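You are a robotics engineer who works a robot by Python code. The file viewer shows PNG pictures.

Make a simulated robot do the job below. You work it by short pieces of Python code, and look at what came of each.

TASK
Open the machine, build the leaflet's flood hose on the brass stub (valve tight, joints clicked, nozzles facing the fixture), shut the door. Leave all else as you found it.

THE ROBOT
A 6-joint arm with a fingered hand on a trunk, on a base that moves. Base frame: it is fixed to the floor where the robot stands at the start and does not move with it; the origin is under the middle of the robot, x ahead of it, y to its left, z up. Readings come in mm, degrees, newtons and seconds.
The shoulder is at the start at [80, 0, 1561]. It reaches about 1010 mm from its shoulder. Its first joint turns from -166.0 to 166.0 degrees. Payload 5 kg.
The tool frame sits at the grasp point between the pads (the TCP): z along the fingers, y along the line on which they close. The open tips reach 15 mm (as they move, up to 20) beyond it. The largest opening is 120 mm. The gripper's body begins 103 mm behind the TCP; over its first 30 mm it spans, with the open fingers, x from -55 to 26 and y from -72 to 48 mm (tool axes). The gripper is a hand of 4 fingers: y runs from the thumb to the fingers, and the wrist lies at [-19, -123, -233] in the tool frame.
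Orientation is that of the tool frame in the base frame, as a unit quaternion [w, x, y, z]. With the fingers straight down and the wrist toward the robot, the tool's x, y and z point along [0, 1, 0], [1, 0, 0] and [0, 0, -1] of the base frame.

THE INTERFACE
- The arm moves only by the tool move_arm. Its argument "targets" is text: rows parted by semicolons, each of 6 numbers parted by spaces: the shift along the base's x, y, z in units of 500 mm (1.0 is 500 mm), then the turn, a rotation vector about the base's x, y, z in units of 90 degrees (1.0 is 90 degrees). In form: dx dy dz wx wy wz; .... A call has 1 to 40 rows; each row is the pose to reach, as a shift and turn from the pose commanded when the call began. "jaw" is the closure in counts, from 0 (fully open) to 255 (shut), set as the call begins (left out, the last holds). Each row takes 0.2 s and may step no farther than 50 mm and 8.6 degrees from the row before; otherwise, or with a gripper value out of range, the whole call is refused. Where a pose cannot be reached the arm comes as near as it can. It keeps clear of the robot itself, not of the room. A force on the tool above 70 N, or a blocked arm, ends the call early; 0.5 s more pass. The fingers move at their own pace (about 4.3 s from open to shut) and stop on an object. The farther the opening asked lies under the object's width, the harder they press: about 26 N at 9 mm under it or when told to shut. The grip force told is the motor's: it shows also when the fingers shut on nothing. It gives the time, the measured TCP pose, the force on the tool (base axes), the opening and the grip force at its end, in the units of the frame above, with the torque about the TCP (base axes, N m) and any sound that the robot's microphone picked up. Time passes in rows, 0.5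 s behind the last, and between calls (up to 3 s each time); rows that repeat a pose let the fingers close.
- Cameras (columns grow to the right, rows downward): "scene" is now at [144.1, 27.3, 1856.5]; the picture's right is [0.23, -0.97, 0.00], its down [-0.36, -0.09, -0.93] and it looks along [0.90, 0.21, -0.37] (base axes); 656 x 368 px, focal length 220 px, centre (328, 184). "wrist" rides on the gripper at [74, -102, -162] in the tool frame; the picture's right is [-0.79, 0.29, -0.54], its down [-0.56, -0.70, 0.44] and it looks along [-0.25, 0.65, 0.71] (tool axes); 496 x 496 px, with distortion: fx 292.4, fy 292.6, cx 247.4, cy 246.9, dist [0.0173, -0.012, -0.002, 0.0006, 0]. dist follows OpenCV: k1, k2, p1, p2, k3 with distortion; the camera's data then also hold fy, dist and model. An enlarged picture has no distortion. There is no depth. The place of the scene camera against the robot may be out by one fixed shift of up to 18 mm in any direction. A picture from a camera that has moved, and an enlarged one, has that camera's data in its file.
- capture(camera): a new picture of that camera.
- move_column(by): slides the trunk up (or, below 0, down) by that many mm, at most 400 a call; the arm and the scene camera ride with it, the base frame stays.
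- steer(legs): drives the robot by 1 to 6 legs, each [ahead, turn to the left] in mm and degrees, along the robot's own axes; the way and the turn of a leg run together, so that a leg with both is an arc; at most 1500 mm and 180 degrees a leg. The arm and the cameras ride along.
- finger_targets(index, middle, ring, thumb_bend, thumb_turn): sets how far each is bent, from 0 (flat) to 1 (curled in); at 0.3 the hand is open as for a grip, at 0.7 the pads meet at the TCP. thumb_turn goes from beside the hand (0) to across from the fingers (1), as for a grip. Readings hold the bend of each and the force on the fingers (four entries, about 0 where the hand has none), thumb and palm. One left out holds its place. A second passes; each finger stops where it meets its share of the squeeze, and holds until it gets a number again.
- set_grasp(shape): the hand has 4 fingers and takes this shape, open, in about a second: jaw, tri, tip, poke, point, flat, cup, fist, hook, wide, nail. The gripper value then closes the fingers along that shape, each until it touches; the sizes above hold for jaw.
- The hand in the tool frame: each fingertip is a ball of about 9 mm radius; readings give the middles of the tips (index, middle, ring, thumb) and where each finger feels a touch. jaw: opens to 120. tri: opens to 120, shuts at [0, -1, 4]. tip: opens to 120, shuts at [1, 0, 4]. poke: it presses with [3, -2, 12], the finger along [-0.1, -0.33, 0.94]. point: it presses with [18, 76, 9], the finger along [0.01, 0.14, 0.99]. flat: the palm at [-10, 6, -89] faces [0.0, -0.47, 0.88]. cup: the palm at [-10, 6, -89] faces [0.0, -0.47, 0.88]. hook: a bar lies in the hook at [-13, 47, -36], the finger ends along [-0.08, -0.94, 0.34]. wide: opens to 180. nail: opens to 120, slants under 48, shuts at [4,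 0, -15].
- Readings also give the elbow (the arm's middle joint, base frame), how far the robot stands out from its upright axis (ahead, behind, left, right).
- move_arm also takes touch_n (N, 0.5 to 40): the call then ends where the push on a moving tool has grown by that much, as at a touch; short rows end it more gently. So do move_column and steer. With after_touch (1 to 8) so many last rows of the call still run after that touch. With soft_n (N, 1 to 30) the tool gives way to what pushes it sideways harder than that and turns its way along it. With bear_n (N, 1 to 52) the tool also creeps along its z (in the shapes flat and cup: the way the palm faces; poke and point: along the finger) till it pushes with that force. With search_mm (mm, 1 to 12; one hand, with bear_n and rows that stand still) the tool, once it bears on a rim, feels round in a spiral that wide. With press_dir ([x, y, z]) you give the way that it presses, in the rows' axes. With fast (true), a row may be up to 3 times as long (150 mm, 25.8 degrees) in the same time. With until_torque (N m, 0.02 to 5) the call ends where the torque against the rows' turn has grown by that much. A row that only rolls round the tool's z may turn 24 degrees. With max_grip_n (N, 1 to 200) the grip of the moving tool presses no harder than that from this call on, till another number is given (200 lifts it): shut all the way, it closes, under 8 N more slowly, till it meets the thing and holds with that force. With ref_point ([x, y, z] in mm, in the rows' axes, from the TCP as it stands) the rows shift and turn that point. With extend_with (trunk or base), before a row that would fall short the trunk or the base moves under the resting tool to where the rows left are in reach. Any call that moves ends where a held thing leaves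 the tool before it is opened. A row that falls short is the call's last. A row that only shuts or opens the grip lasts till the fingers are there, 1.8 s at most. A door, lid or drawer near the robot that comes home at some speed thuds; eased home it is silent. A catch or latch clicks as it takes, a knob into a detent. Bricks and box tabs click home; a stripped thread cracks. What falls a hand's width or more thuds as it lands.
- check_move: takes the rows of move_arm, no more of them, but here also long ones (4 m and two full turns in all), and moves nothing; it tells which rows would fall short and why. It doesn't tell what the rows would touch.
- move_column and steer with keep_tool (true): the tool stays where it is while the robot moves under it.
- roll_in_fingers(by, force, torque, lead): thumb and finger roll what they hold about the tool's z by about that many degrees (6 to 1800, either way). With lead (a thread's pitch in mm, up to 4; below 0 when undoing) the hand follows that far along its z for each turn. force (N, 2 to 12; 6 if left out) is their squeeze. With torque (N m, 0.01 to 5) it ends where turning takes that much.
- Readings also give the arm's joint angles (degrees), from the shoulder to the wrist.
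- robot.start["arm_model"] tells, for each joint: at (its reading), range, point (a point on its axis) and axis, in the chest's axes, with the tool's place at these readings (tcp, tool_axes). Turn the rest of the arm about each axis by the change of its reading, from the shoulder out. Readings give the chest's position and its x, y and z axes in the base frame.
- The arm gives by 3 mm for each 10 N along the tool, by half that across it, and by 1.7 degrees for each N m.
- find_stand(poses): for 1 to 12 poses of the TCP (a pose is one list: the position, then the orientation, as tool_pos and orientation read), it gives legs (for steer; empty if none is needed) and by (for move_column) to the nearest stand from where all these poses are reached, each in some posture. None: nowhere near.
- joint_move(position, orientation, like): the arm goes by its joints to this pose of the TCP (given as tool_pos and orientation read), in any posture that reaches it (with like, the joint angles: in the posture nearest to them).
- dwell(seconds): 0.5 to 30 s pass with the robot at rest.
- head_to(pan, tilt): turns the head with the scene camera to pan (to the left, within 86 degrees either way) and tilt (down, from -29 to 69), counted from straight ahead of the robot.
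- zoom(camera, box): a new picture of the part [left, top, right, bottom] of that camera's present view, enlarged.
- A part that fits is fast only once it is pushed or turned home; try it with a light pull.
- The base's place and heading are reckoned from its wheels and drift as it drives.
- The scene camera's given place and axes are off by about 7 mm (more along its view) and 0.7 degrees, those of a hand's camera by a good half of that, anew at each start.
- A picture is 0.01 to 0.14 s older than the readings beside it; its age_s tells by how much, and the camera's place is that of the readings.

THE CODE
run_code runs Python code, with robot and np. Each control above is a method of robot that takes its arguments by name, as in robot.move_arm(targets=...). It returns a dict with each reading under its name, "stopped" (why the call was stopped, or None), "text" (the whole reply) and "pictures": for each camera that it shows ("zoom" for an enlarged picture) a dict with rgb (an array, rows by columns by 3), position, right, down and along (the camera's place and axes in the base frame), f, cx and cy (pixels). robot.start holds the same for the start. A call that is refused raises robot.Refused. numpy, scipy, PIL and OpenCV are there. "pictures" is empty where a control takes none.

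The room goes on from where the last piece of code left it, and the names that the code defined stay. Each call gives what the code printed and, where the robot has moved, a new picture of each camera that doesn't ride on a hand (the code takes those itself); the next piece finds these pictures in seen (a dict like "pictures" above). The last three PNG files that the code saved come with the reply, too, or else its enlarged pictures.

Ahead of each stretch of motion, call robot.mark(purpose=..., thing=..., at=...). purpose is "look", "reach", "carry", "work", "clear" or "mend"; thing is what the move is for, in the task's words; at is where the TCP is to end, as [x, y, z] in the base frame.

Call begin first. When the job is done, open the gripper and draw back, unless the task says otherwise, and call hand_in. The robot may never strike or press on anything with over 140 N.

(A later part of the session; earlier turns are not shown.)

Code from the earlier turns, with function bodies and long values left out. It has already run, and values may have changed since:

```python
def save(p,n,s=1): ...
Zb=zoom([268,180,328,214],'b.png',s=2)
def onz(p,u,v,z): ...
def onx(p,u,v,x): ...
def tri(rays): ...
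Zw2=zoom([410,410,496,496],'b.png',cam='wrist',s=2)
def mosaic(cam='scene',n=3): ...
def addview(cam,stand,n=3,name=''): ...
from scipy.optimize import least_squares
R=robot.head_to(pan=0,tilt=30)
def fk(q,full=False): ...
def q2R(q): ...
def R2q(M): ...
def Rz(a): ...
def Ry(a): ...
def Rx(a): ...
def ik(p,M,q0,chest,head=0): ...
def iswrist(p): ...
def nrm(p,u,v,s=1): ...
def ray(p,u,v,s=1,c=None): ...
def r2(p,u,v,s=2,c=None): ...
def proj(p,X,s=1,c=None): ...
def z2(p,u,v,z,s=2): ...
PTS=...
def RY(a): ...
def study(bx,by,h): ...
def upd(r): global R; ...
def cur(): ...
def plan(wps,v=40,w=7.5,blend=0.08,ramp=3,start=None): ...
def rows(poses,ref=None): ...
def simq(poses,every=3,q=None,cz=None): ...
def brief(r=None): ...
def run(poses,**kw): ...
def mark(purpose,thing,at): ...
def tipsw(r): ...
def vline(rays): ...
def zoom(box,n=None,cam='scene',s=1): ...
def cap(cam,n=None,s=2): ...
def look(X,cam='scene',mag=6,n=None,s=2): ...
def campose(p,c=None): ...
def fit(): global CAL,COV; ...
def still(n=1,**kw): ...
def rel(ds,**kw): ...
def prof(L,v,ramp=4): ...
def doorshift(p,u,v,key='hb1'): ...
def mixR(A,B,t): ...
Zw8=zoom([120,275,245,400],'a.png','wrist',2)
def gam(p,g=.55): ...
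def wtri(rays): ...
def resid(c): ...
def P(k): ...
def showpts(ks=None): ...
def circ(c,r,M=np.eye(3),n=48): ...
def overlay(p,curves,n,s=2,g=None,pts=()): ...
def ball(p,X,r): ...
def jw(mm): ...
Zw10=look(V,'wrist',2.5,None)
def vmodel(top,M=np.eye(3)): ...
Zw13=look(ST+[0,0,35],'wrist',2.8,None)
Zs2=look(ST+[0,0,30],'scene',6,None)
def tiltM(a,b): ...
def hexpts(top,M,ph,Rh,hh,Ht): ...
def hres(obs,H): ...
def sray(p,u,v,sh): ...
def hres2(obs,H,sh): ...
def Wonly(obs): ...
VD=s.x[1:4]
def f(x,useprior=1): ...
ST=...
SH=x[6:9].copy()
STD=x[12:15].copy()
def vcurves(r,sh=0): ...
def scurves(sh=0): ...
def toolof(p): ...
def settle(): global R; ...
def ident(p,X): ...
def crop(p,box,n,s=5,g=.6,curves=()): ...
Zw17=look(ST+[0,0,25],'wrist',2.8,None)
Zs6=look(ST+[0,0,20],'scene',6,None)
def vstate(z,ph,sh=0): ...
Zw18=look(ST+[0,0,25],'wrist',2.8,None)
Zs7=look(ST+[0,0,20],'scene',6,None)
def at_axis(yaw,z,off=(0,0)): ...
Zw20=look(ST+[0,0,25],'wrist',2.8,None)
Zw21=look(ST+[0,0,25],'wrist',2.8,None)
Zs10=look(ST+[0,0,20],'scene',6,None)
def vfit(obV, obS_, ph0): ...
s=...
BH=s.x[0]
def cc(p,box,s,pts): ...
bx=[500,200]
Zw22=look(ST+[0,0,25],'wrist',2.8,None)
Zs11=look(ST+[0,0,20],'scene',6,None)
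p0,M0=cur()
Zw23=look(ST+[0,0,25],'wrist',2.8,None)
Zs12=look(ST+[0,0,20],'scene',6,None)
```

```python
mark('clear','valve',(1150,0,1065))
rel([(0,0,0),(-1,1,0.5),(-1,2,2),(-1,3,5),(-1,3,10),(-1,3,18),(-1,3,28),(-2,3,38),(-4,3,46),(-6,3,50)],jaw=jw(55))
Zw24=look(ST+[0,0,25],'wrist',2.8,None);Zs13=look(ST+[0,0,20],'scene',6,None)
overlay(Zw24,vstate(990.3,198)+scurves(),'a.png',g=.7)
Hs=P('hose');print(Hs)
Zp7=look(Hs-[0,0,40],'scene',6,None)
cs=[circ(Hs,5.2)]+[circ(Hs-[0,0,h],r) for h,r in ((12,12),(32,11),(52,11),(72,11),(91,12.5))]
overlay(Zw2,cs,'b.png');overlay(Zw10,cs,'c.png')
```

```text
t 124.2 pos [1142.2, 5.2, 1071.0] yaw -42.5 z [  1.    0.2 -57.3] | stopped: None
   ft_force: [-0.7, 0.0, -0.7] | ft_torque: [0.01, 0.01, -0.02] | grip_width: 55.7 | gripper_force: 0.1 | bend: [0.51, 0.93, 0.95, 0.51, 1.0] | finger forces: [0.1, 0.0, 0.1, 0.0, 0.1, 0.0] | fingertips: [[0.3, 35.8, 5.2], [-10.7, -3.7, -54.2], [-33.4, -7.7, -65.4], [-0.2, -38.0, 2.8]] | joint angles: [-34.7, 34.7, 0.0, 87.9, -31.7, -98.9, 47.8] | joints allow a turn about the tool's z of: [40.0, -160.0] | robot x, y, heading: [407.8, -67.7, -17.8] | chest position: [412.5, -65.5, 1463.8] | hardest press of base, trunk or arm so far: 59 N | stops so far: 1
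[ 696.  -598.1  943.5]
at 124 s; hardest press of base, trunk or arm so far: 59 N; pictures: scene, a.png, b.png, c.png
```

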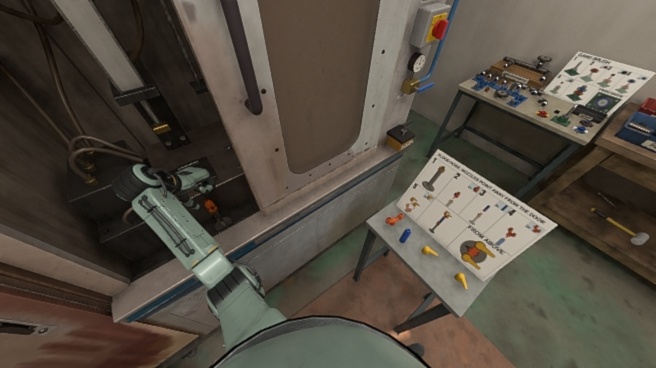

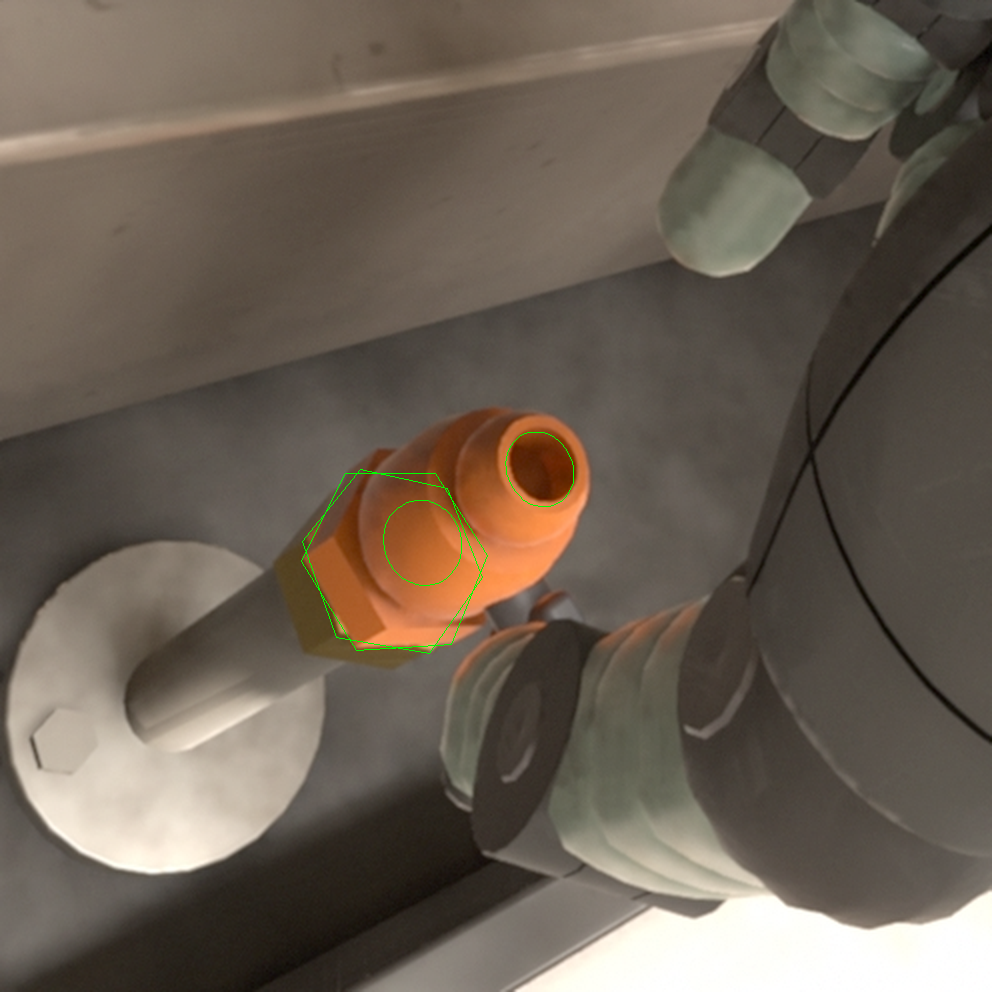

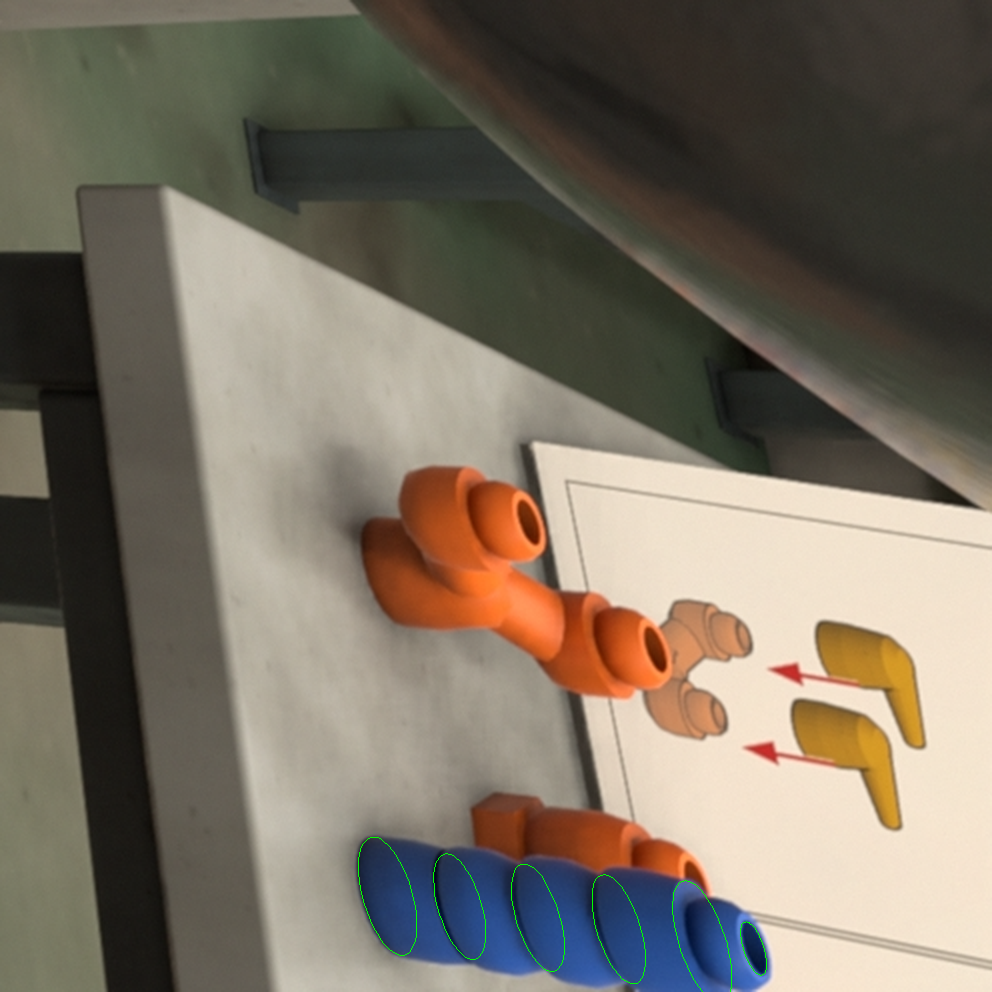

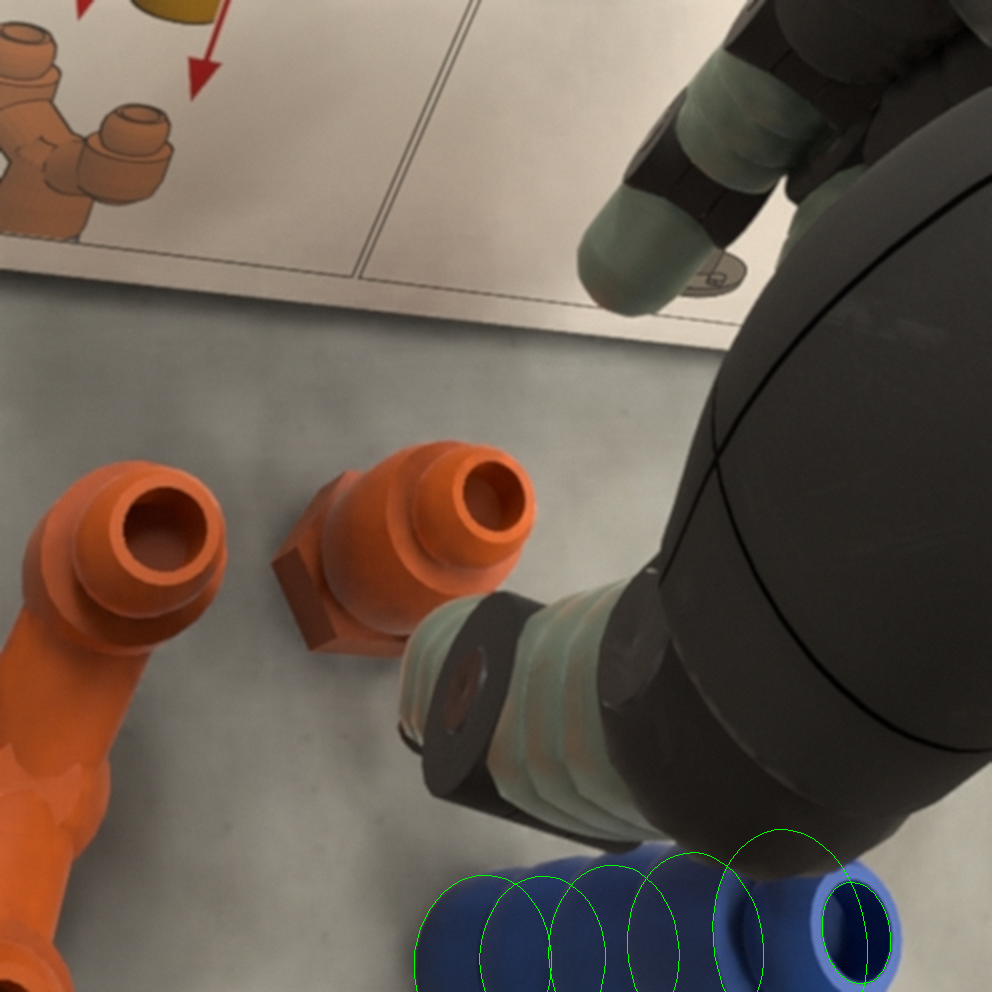

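```python
mark('reach','blue hose',(Hs[0],Hs[1],915))
r=upd(robot.set_grasp(shape='tri'));brief()
Mh=RY(-75)
wps=[((965,-10,1070),RY(-45)),((860,-330,1050),RY(-60)),((Hs[0]+5,Hs[1]+10,1010),Mh),((Hs[0],Hs[1],965),Mh)]
pl=plan(wps,blend=.035,ramp=4);print(len(pl),simq(pl,0))
run(pl,jaw=jw(50))
Zw25=look(Hs-[0,0,25],'wrist',2.5,None)
def hcurves(top,M=np.eye(3)):
    return [circ(top,5.2,M)]+[circ(top-M[:,2]*h,r,M) for h,r in ((12,12),(90.5,12.5))]
overlay(Zw25,hcurves(Hs)+[ball(Zw25,x,8.5) for x in tipsw(R)[[0,1,3]]],'a.png')
```

```text
t 125.1 pos [1142.3, 5.5, 1070.8] yaw -42.5 z [  1.    0.2 -57.3] | stopped: None
   ft_force: [-0.3, -0.4, 0.5] | ft_torque: [-0.03, -0.01, -0.03] | grip_width: 113.8 | gripper_force: 0.0 | bend: [0.31, 0.32, 0.95, 0.33, 0.98] | finger forces: [0.1, 0.0, 0.1, 0.0, 0.0, 0.0] | fingertips: [[11.5, 65.8, 5.1], [-11.7, 65.5, 5.1], [-33.4, -7.7, -65.4], [-0.3, -68.3, 1.8]] | joint angles: [-34.8, 34.8, 0.0, 87.8, -31.7, -98.9, 47.8] | robot x, y, heading: [407.8, -67.7, -17.8] | chest position: [412.5, -65.5, 1463.8] | hardest press of base, trunk or arm so far: 59 N | stops so far: 1
25 (array([ 50.5,   9.8,   0. , 108.7,  -4.1, -81.7,   6. ]), 5.202980129095816e-10)
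t 130.7 pos [695.5, -597.5, 964.3] yaw -74.7 z [ -0.5   0.2 -57.3] | stopped: None
   ft_force: [0.2, 0.0, -0.3] | ft_torque: [0.0, -0.02, 0.02] | grip_width: 50.7 | gripper_force: 0.1 | bend: [0.53, 0.53, 0.95, 0.53, 1.0] | finger forces: [0.1, 0.0, 0.1, 0.0, 0.1, 0.1] | fingertips: [[11.2, 33.4, 5.1], [-11.5, 33.2, 4.3], [-32.6, -8.4, -65.8], [-0.6, -34.5, 2.2]] | joint angles: [50.0, 10.0, 0.0, 108.5, -4.2, -81.9, 5.8] | joints allow a turn about the tool's z of: [80.0, -110.0] | robot x, y, heading: [407.8, -67.7, -17.8] | chest position: [412.3, -65.9, 1463.8] | hardest press of base, trunk or arm so far: 59 N | stops so far: 1
at 131 s; hardest press of base, trunk or arm so far: 59 N; pictures: scene, a.png
```

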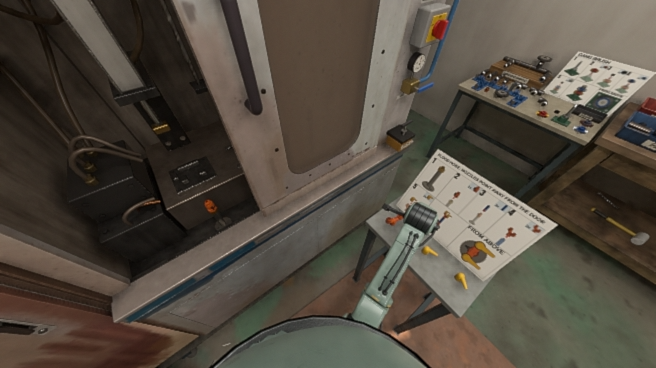

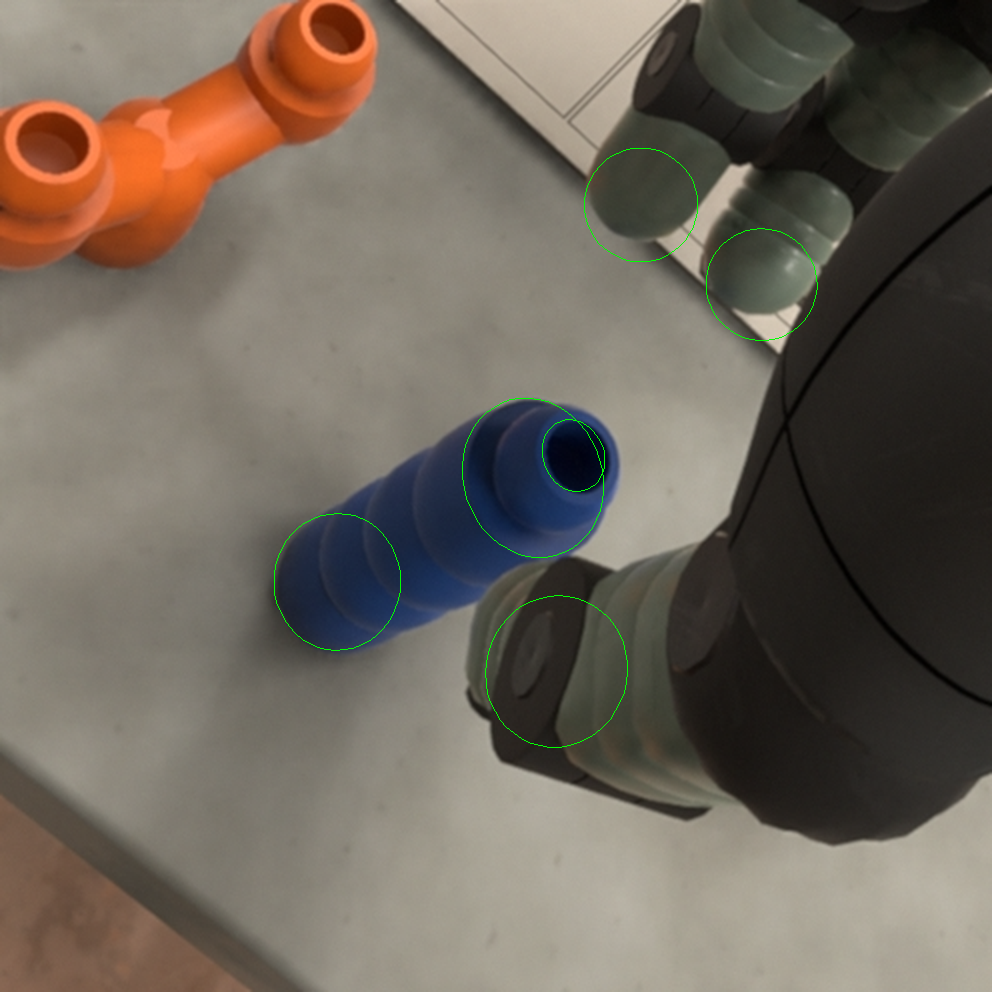

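```python
PTS['Ynear']+=[(Zw25,52,141,2)];PTS['Yfar']+=[(Zw25,336,28,2)];PTS['hose']+=[(Zw25,575,457,2)]
tg=np.array([Hs[0],Hs[1],915.5])-Mh[:,1]*1.7
run(plan([(tg,Mh)],v=14),jaw=jw(44))
Zw26=look(Hs-[0,0,40],'wrist',2.5,None)
still(1,jaw=255,max_grip_n=20)
Zw27=look(Hs-[0,0,40],'wrist',2.5,None)
overlay(Zw26,hcurves(Hs),'a.png',g=.7);overlay(Zw27,hcurves(Hs),'b.png',g=.7);print(ident(Zw26,Hs),ident(Zw27,Hs))
```

```text
t 132.2 pos [696.9, -596.8, 915.7] yaw -75.1 z [  0.4  -0.1 -57.3] | stopped: None
   ft_force: [0.2, -0.5, 0.2] | ft_torque: [-0.01, -0.04, 0.03] | grip_width: 43.6 | gripper_force: 0.1 | bend: [0.56, 0.55, 0.95, 0.56, 1.0] | finger forces: [0.0, 0.0, 0.0, 0.1, 0.1, 0.0] | fingertips: [[10.8, 29.9, 4.7], [-10.5, 31.1, 4.0], [-33.1, -8.1, -65.5], [-0.8, -31.5, 4.2]] | joint angles: [50.1, 7.3, 0.0, 103.2, -4.2, -73.5, 7.0] | joints allow a turn about the tool's z of: [100.0, -130.0] | robot x, y, heading: [407.8, -67.7, -17.8] | chest position: [412.3, -65.8, 1463.8] | hardest press of base, trunk or arm so far: 59 N | stops so far: 1
t 134.3 pos [697.0, -596.6, 915.8] yaw -75.1 z [  0.4  -0.2 -57.3] | stopped: None
   ft_force: [-0.4, 0.1, 0.3] | mean force: [0.21, 0.26, 0.08] | ft_torque: [0.01, -0.02, 0.02] | grip_width: 17.5 | gripper_force: 15.0 | bend: [0.66, 0.63, 0.99, 0.65, 1.0] | finger forces: [5.0, 6.8, 0.0, 0.0, 12.4, 0.0] | fingertips: [[11.4, 16.2, 4.9], [-11.3, 18.4, 4.1], [-33.0, -7.9, -71.9], [-0.5, -18.4, 3.3]] | touch: [[6.8, 11.5, 4.6], [-7.7, 13.5, 4.7], -, [-0.9, -11.2, 3.1]] | joint angles: [50.1, 7.3, 0.0, 103.3, -4.2, -73.5, 7.0] | joints allow a turn about the tool's z of: [100.0, -130.0] | robot x, y, heading: [407.8, -67.7, -17.8] | chest position: [412.4, -65.8, 1463.8] | hardest press of base, trunk or arm so far: 59 N | stops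 so far: 1
[ -0.4   0.6 -26.2] [ -0.5   0.7 -26.2]
at 134 s; hardest press of base, trunk or arm so far: 59 N; pictures: scene, a.png, b.png
```

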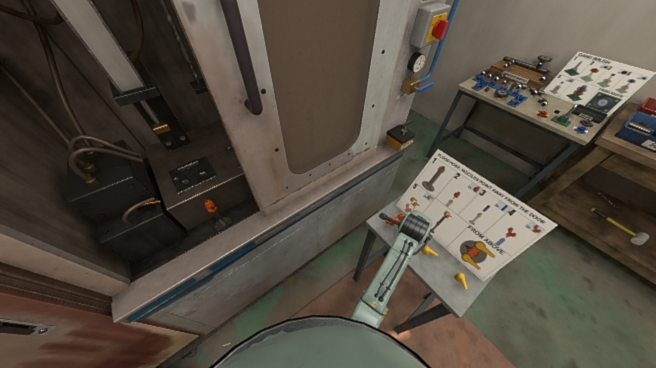

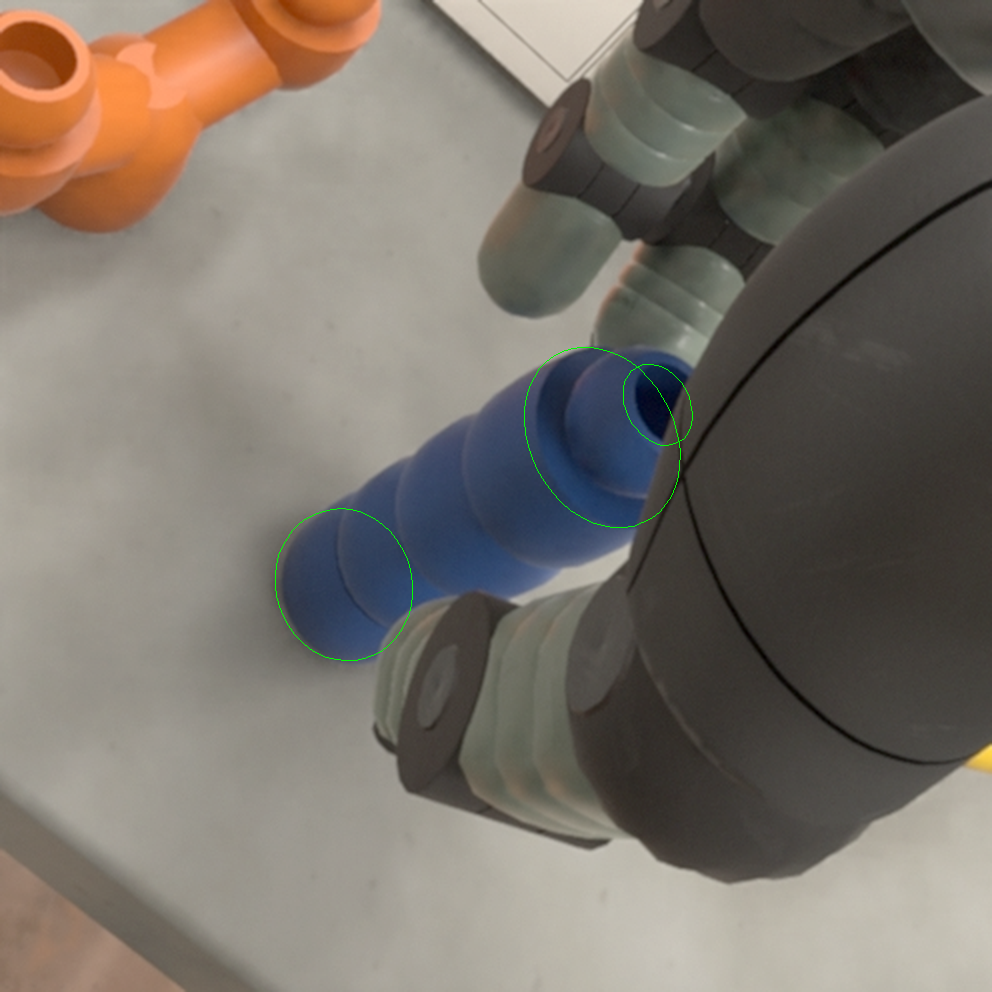

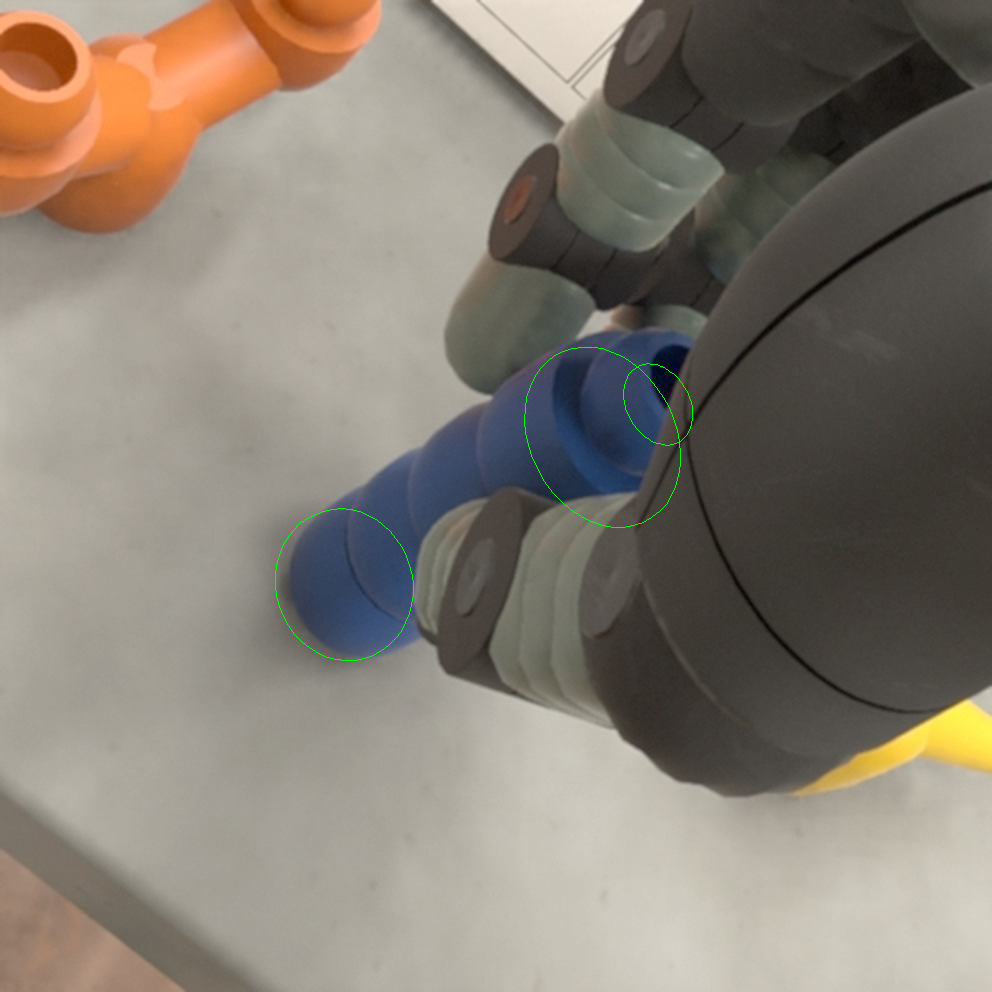

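```python
VT=np.array([ST[0],ST[1],1038.8])
p0,M0=cur();Mp=RY(-45)
wps=[(p0+[0,0,85],M0),((860,-330,1050),RY(-60)),((965,-15,1075),RY(-45)),((1085,3,1122),Mp),(np.r_[VT[:2],1122]-Mp[:,1]*2.5,Mp)]
pl=plan(wps,blend=.035,ramp=4);q,e=simq(pl,0);print(len(pl),q,e)
if e<1:
    mark('carry','blue hose',(VT[0],VT[1],1090))
    run(pl)
    Zw28=look(VT+[0,0,55],'wrist',2.8,None);Zs14=look(VT+[0,0,40],'scene',6,None)
    p,M=cur();ht=p+M@[-1,3,-27]
    overlay(Zw28,hcurves(ht)+[circ(VT,5.2)],'a.png',g=.6);overlay(Zs14,hcurves(ht-SH)+[circ(VT-SH,5.2)],'b.png',g=.6)
```

```text
26 [ -34.6   39.7    0.    88.4  -33.4 -105.6   46.1] 0.7752413169836447
t 140.0 pos [1144.8, 4.4, 1122.2] yaw -45.1 z [ -0.4  -0.  -57.3] | stopped: None
   ft_force: [0.0, 0.2, -0.4] | ft_torque: [-0.02, 0.04, -0.01] | grip_width: 16.2 | gripper_force: 20.4 | bend: [0.67, 0.63, 1.0, 0.65, 1.0] | finger forces: [7.3, 11.0, 0.0, 0.0, 17.8, 0.0] | fingertips: [[11.7, 14.9, 3.6], [-12.2, 19.3, 4.9], [-32.6, -4.6, -77.4], [0.5, -17.3, 2.9]] | touch: [[5.2, 10.4, 4.1], [-8.2, 14.1, 3.9], -, [-1.9, -9.4, 3.4]] | joint angles: [-34.7, 39.9, 0.0, 88.2, -33.3, -105.8, 45.9] | joints allow a turn about the tool's z of: [20.0, -170.0] | robot x, y, heading: [407.8, -67.7, -17.8] | chest position: [412.4, -65.5, 1463.8] | hardest press of base, trunk or arm so far: 59 N | stops so far: 1
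at 140 s; hardest press of base, trunk or arm so far: 59 N; pictures: scene, a.png, b.png
```

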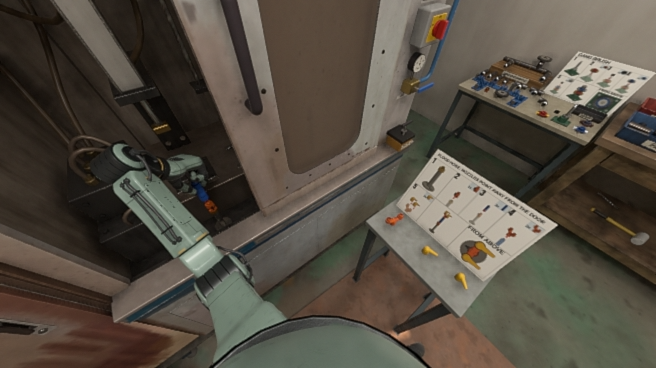

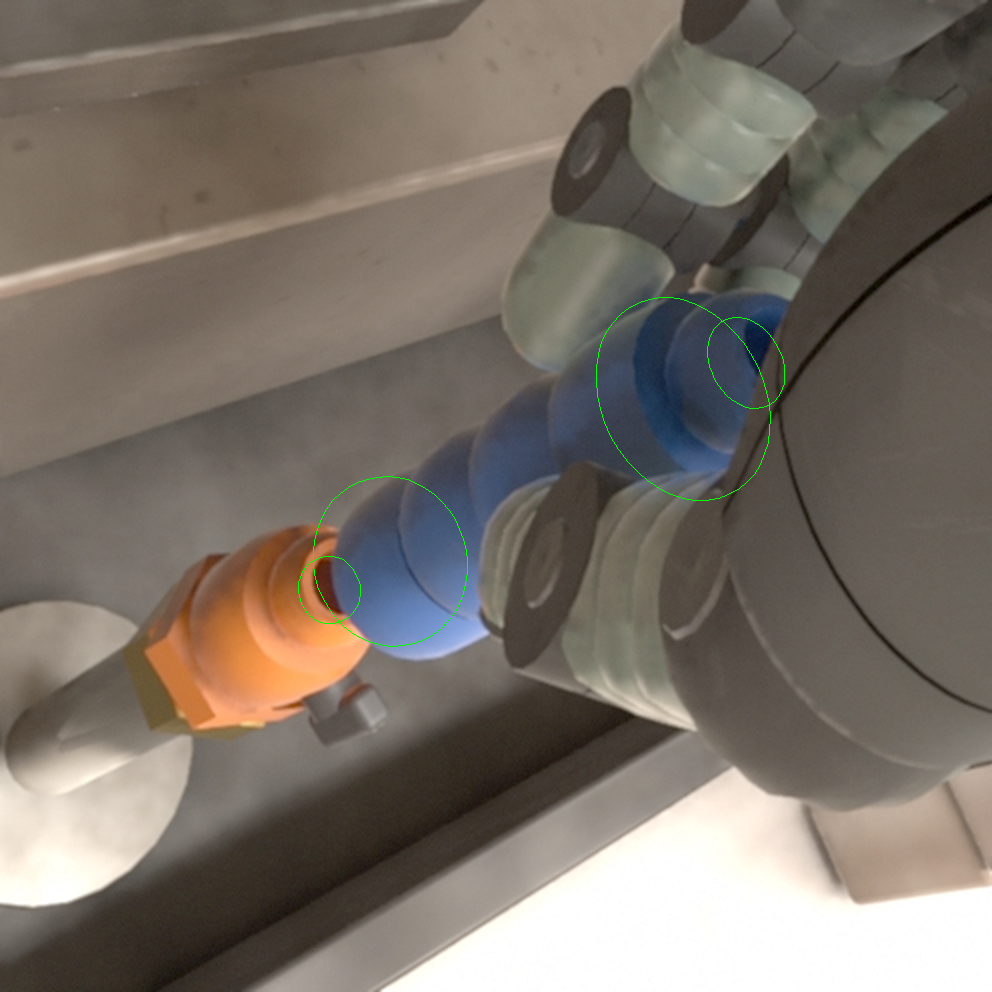

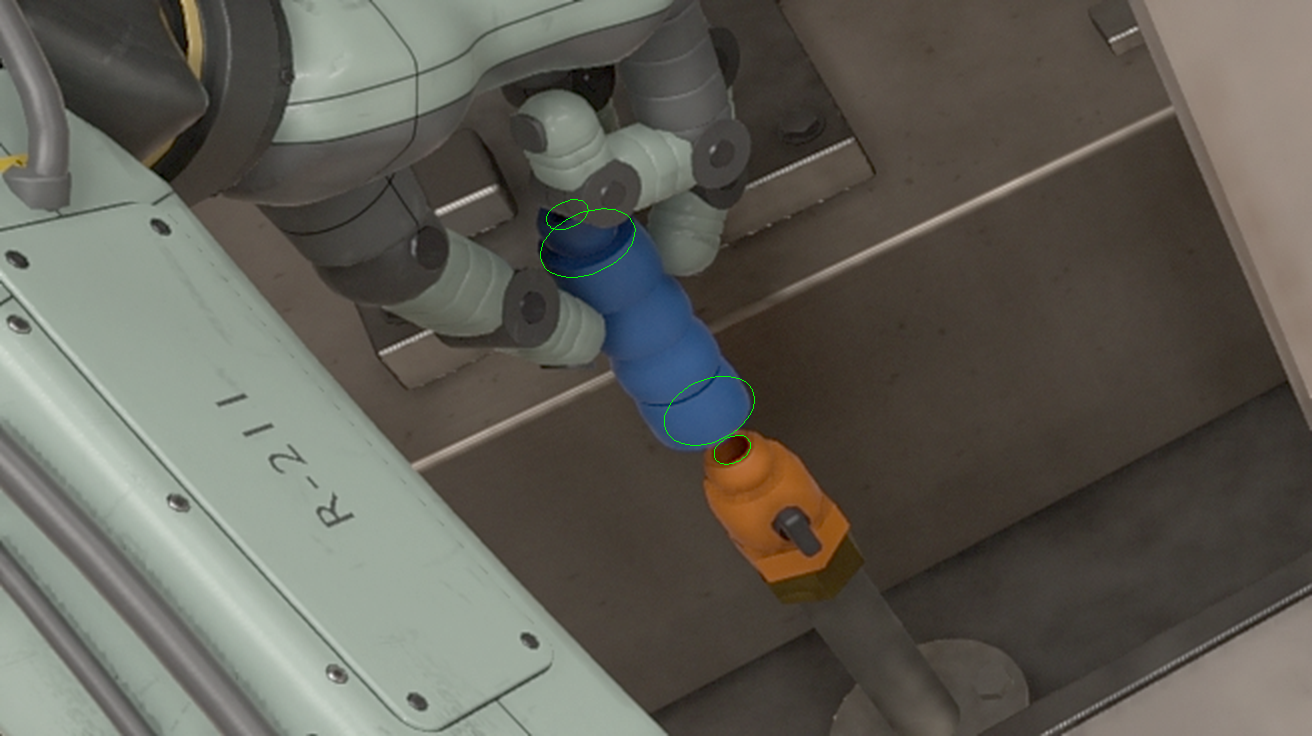

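```python
def cres(o,d,c,r,M):
    n=M[:,2];X=o+d*((c-o)@n)/(d@n);e=X-c;L=np.linalg.norm(e);u=e/L
    t=np.cross(n,u);m=np.cross(t,d);m/=np.linalg.norm(m)
    return (L-r)*abs(u@m)
def genres(obs,model,sw,ss):
    out=[]
    for p,k,pts in obs:
        for u,v in pts:
            o,d=r2(p,u,v);w=iswrist(p);o=o+(sw if w else SH+ss);sg=.25 if w else .45
            m=model[k]
            if isinstance(m,tuple) and len(m)==3: out.append([cres(o,d,*m)/sg])
            elif isinstance(m,tuple): out.append([(np.linalg.norm(np.cross(m[0]-o,d))-m[1])/sg])
            else:
                e=np.cross(np.atleast_2d(m)-o,d);out.append(e[np.argmin(np.linalg.norm(e,axis=1))]/sg)
    return np.concatenate(out)
def mcurves(p,model,sh):
    cs=[]
    for m in model.values():
        if isinstance(m,tuple) and len(m)==3: cs.append(circ(m[0]-sh,m[1],m[2]))
        elif isinstance(m,tuple): cs.append(ball(p,m[0]-sh,m[1]))
    return cs
def hosemodel(b,M,D): 
    z=M[:,2];return {'hb':(b,D[0],M),'hg':(b+z*D[1],D[2],M),'hs':(b+z*D[3],D[4],M),'ht':(b+z*D[5],5.1,M),'ho':b+z*D[5]}
# hose sizes from the table pictures
def f(x):
    m=hosemodel(x[:3],np.eye(3),x[3:9]);out=[]
    for i,ob in enumerate([[(Zw25,'hb',[(275,580),(290,623),(335,651),(290,536)]),(Zw25,'hg',[(321,560),(335,601),(370,627),(334,521)]),(Zw25,'hs',[(463,465),(485,527),(540,557),(485,415)]),(Zw25,'ho',[(575,457)])],
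        [(Zw26,'hb',[(281,578),(298,630),(345,659),(298,528)]),(Zw26,'hg',[(338,552),(352,598),(385,626)]),(Zw26,'hs',[(536,415),(560,485),(610,523),(560,360)]),(Zw26,'ht',[(635,395),(650,430),(655,366)])],
        [(Zw8,'ho',[(474,862)]),(Zw8,'hs',[(315,880),(345,795),(340,960)]),(Zw8,'hb',[(101,960),(120,895)]),(Zw8,'hg',[(150,935),(170,865)])],
        [(Zw2,'ho',[(754,950)]),(Zw2,'hb',[(359,870),(375,925),(405,957)]),(Zw2,'hg',[(436,880),(448,928)]),(Zw2,'hs',[(673,910),(683,960)])],
        [(Zb,'ho',[(476,305)]),(Zb,'hb',[(512,583),(550,568),(478,570)]),(Zb,'hg',[(500,530),(535,521)])]]):
        sh=x[9+3*i:12+3*i];out+=[genres(ob,m,sh,sh-SH),sh/.8]
    return np.concatenate(out)
s=least_squares(f,np.r_[Hs-[0,0,90.5],12.3,18.5,11,78.5,12,90.5,np.zeros(15)]);HD=s.x[3:9];print(s.x[:9],s.cost)
def valvemodel():
    H=hexpts(VT,np.eye(3),198,*VD);B=hexpts(ST,np.eye(3),STD[0],STD[1],BH,STD[2]+BH)
    return {'vs':(VT-[0,0,HD[5]-HD[3]],12.2,np.eye(3)),'vt':(VT,5.1,np.eye(3)),'vo':VT,'vb':H['b'],'vh':H['t'],'bb':B['b']}
obs=[(Zw28,'hb',[(334,565),(345,610),(372,645),(415,659)]),(Zw28,'hg',[(399,530),(412,572),(450,608)]),(Zw28,'hs',[(634,365),(650,425),(688,470),(662,305)]),
(Zw28,'vs',[(243,595),(262,645),(300,667),(268,545)]),(Zw28,'vt',[(315,580),(330,558),(335,612)]),(Zw28,'vb',[(145,651),(191,729)]),(Zw28,'vh',[(170,637),(216,717)]),
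(Zs14,'hb',[(690,451),(725,438),(748,410),(665,438)]),(Zs14,'hg',[(650,405),(685,399),(712,378)]),(Zs14,'hs',[(545,270),(575,278),(610,262),(633,232)]),(Zs14,'vo',[(732,450)]),(Zs14,'vb',[(770,584),(829,571),(851,529)])]
def fithose(obs,b0):
    def mk(x): return {**hosemodel(x[:3],tiltM(*x[3:5]),HD),**valvemodel()}
    s=least_squares(lambda x:np.r_[genres(obs,mk(x),x[5:8],x[8:11]),x[5:8]/1.2,x[8:11]/.8],np.r_[b0,np.zeros(8)],loss='soft_l1')
    return s.x,s.cost,mk(s.x),np.sqrt(np.diag(np.linalg.inv(s.jac.T@s.jac)))
x,c,m,sd=fithose(obs,VT+[0,0,20]);print(x,c,sd,'delta',VT-x[:3],'in tool',ident(Zw28,x[:3]-x[5:8]))
overlay(Zw28,mcurves(Zw28,m,x[5:8]),'a.png',g=.6);crop(Zs14,[500,170,880,620],'b.png',5,curves=mcurves(Zs14,m,SH+x[8:11]))
```

```text
[ 695.8 -598.   853.2   12.7   19.8   11.9   78.4   11.9   90.4] 24.244662917719772
[1143.2    3.4 1062.3    1.2    1.2   -0.6    2.6   -0.4    0.8    0.     0.4] 34.01751416266345 [0.3 0.3 0.6 0.2 0.3 0.1 0.5 1.1 0.8 0.3 0.8] delta [  3.6  -0.5 -23.5] in tool [-1.4  0.5 59.3]
at 140 s; hardest press of base, trunk or arm so far: 59 N; pictures: a.png, b.png
```

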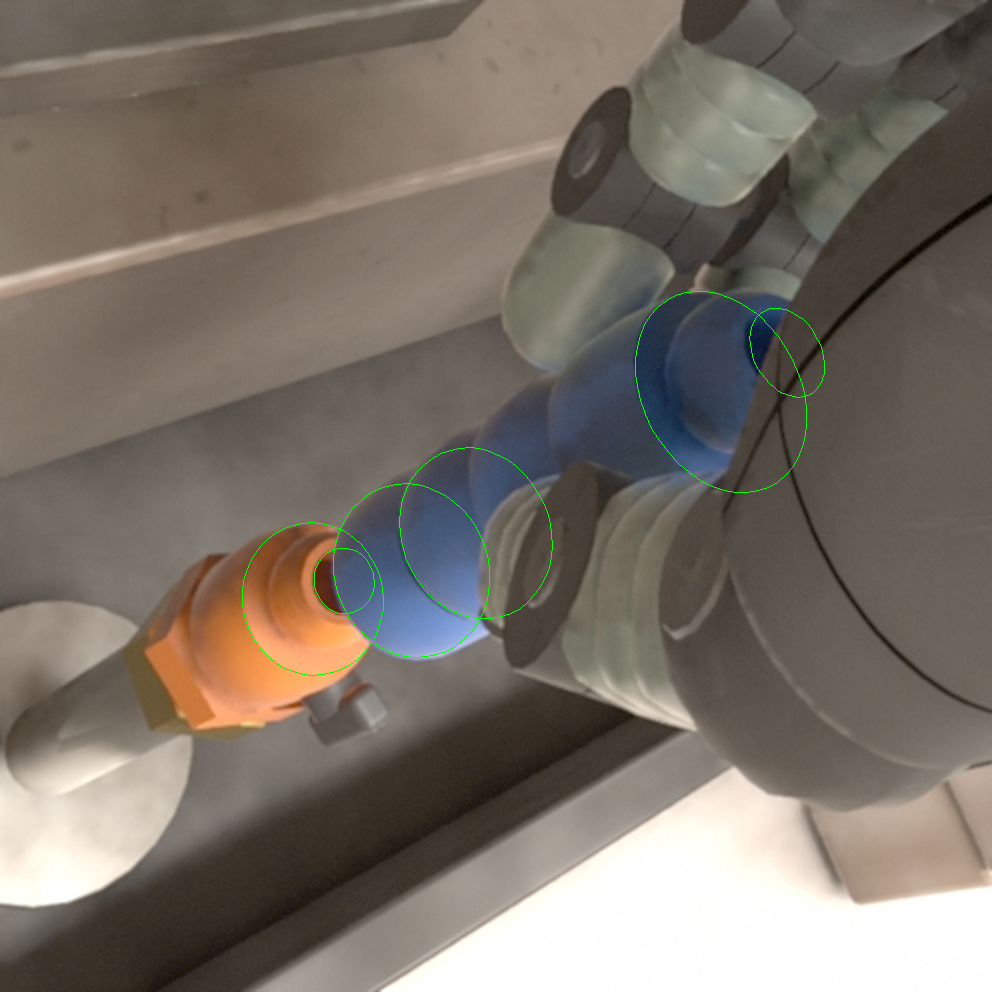

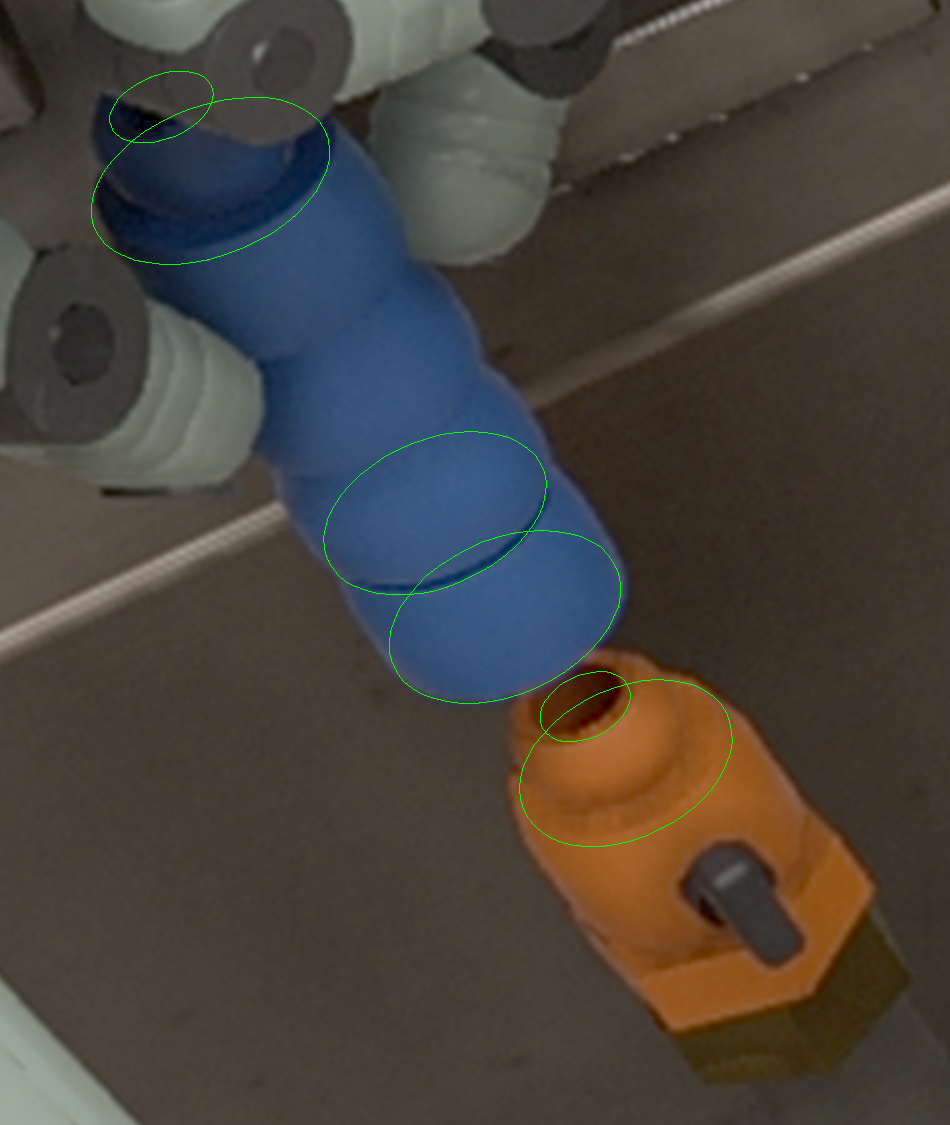

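```python
p0,M0=cur();hb=x[:3]-x[5:8]*0.5;arm=hb-p0
A=tiltM(-1.1,-1.1);p1=hb+np.array([3.2,-0.2,-21])-A@arm
run(plan([(p1+[0,0,9],A@M0),(p1,A@M0)],v=7,ramp=2))
mark('work','blue hose',(VT[0],VT[1],1088))
rel([(0,0,-1)]*9,bear_n=5,press_dir=[0,0,-1])
def snap(X,n1='a.png',n2='b.png',cw=(),cs=(),mag=2.8,dz=30):
    w=look(X+[0,0,dz],'wrist',mag,None);s_=look(X+[0,0,dz],'scene',6,None)
    overlay(w,list(cw),n1,g=.6);crop(s_,[436,128,876,608],n2,4,curves=[np.array(c)-SH for c in cs]);return w,s_
m=hosemodel(VT-[0,0,11],np.eye(3),HD);cs=mcurves(Zw28,m,0)
Zw29,Zs15=snap(VT,cw=cs,cs=cs)
```

```text
t 142.0 pos [1146.0, 4.3, 1100.0] yaw -45.0 z [  1.   -0.8 -57.3] | stopped: None
   ft_force: [0.0, 0.5, -0.3] | ft_torque: [0.0, 0.03, 0.0] | grip_width: 16.2 | gripper_force: 20.0 | bend: [0.67, 0.63, 1.0, 0.65, 1.0] | finger forces: [7.3, 10.9, 0.1, 0.1, 17.6, 0.1] | fingertips: [[11.7, 14.9, 3.6], [-12.2, 19.3, 4.9], [-32.6, -4.6, -77.4], [0.5, -17.3, 2.9]] | touch: [[6.1, 11.2, 4.1], [-8.4, 14.6, 4.3], -, [-0.9, -10.1, 2.5]] | joint angles: [-35.2, 37.8, 0.0, 87.4, -34.1, -102.4, 47.9] | joints allow a turn about the tool's z of: [30.0, -160.0] | robot x, y, heading: [407.8, -67.7, -17.8] | chest position: [412.5, -65.5, 1463.8] | hardest press of base, trunk or arm so far: 59 N | stops so far: 1
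t 144.0 pos [1147.3, 5.2, 1086.2] yaw -45.1 z [  1.1  -1.1 -57.3] | stopped: None
   ft_force: [1.4, 2.9, 2.9] | mean force: [0.64, 0.8, 1.29] | ft_torque: [0.02, -0.03, 0.01] | grip_width: 16.5 | gripper_force: 20.1 | bend: [0.67, 0.64, 1.0, 0.65, 1.0] | finger forces: [12.9, 13.8, 0.0, 0.0, 19.7, 0.0] | fingertips: [[11.3, 14.9, 3.9], [-10.8, 18.9, 3.7], [-32.6, -4.6, -77.4], [1.0, -18.0, 3.4]] | touch: [[6.0, 11.2, 3.5], [-7.7, 14.1, 3.5], -, [-1.3, -9.5, 3.7]] | joint angles: [-35.3, 37.0, 0.0, 86.5, -34.2, -101.0, 48.7] | joints allow a turn about the tool's z of: [40.0, -160.0] | robot x, y, heading: [407.9, -67.7, -17.7] | chest position: [412.3, -65.0, 1463.8] | heard: snap | hardest press of base, trunk or arm so far: 59 N | stops so far: 1
at 144 s; hardest press of base, trunk or arm so far: 59 N; pictures: scene, a.png, b.png
```

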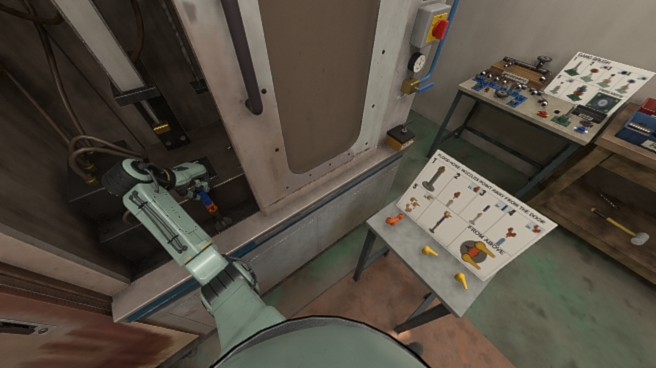

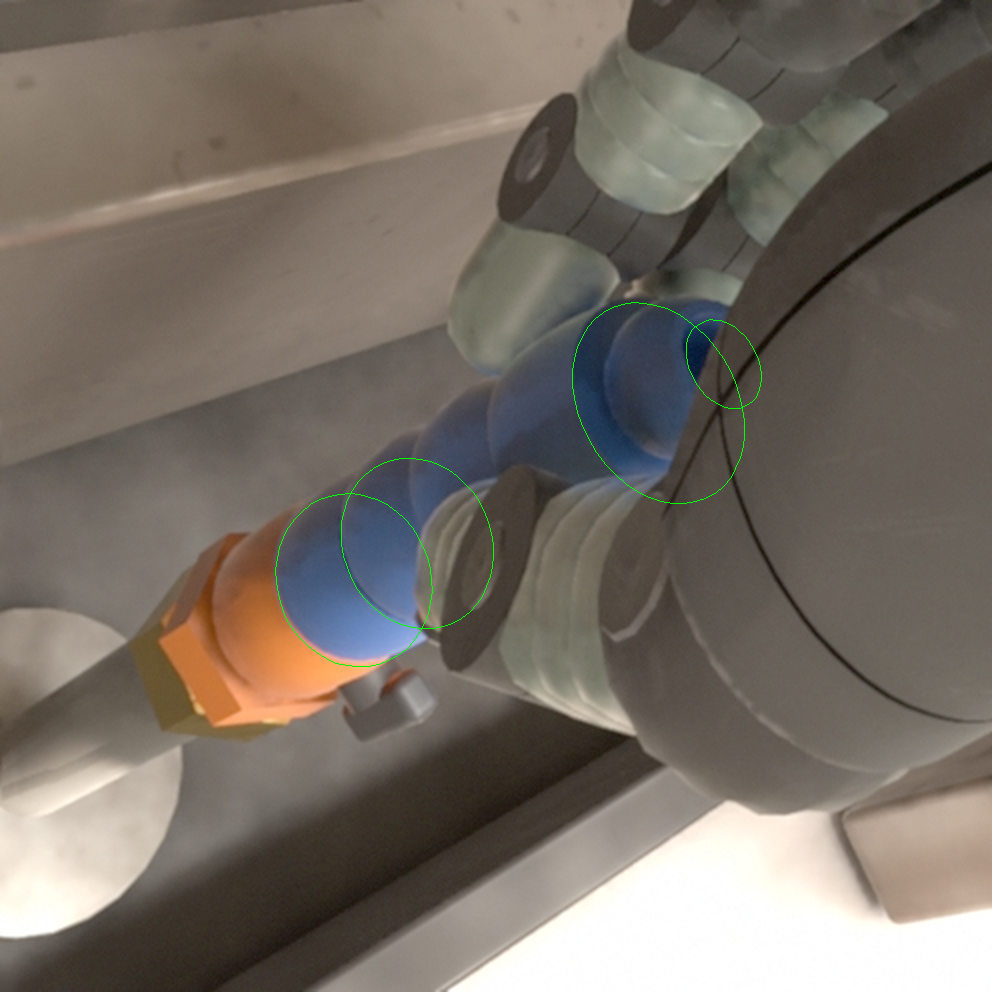

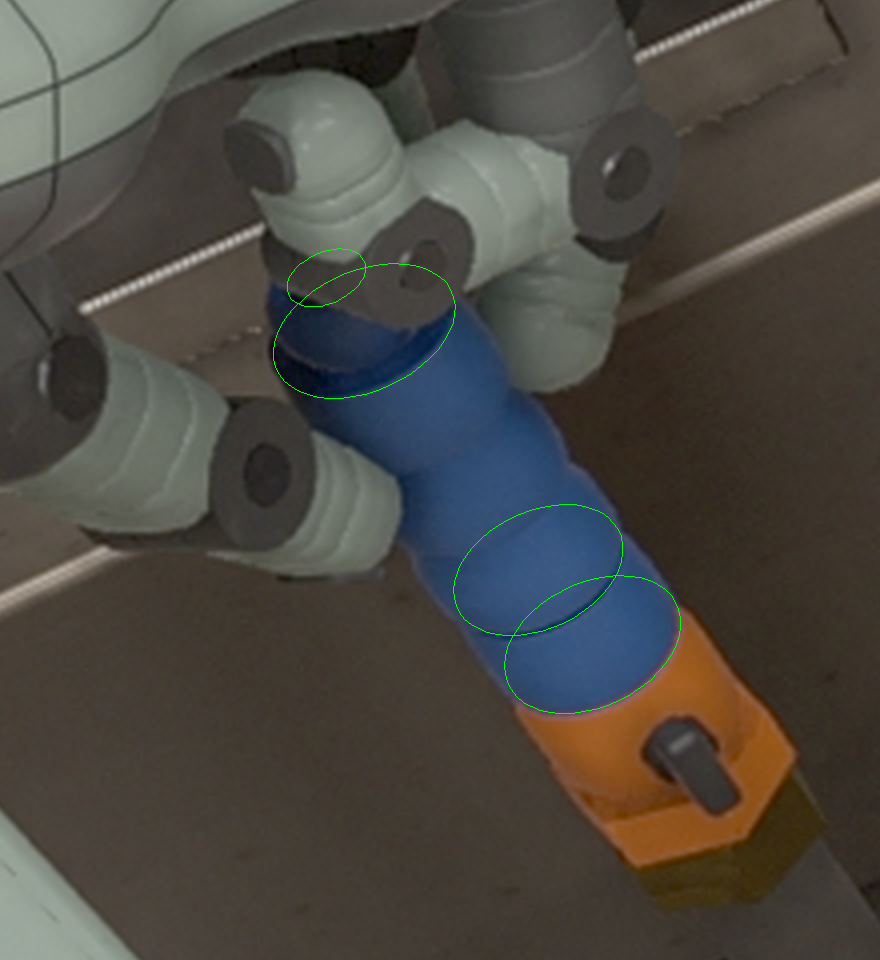

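```python
rel([(0.3,0.8,1.5),(0.5,1.2,3),(0.5,1.2,4.2)]+[(0.5,1.2,4.2)]*2)
```

```text
t 145.3 pos [1147.5, 6.7, 1088.2] yaw -45.1 z [  0.9  -1.2 -57.3] | stopped: None
   ft_force: [-1.8, -1.0, -4.1] | mean force: [-0.95, -1.14, -3.25] | ft_torque: [0.03, 0.0, -0.04] | grip_width: 16.0 | gripper_force: 19.6 | bend: [0.67, 0.64, 1.0, 0.65, 1.0] | finger forces: [10.0, 14.5, 0.1, 0.0, 18.5, 0.0] | fingertips: [[11.3, 14.9, 3.9], [-10.8, 18.9, 3.7], [-32.6, -4.6, -77.4], [-0.2, -17.0, 3.7]] | touch: [[5.0, 11.9, 3.5], [-8.4, 14.2, 3.8], -, [-1.5, -10.3, 3.7]] | joint angles: [-35.4, 37.3, 0.0, 86.2, -34.3, -101.2, 48.8] | joints allow a turn about the tool's z of: [30.0, -160.0] | robot x, y, heading: [407.8, -67.7, -17.8] | chest position: [412.8, -65.6, 1463.7] | hardest press of base, trunk or arm so far: 59 N | stops so far: 1
at 145 s; hardest press of base, trunk or arm so far: 59 N; pictures: scene
```

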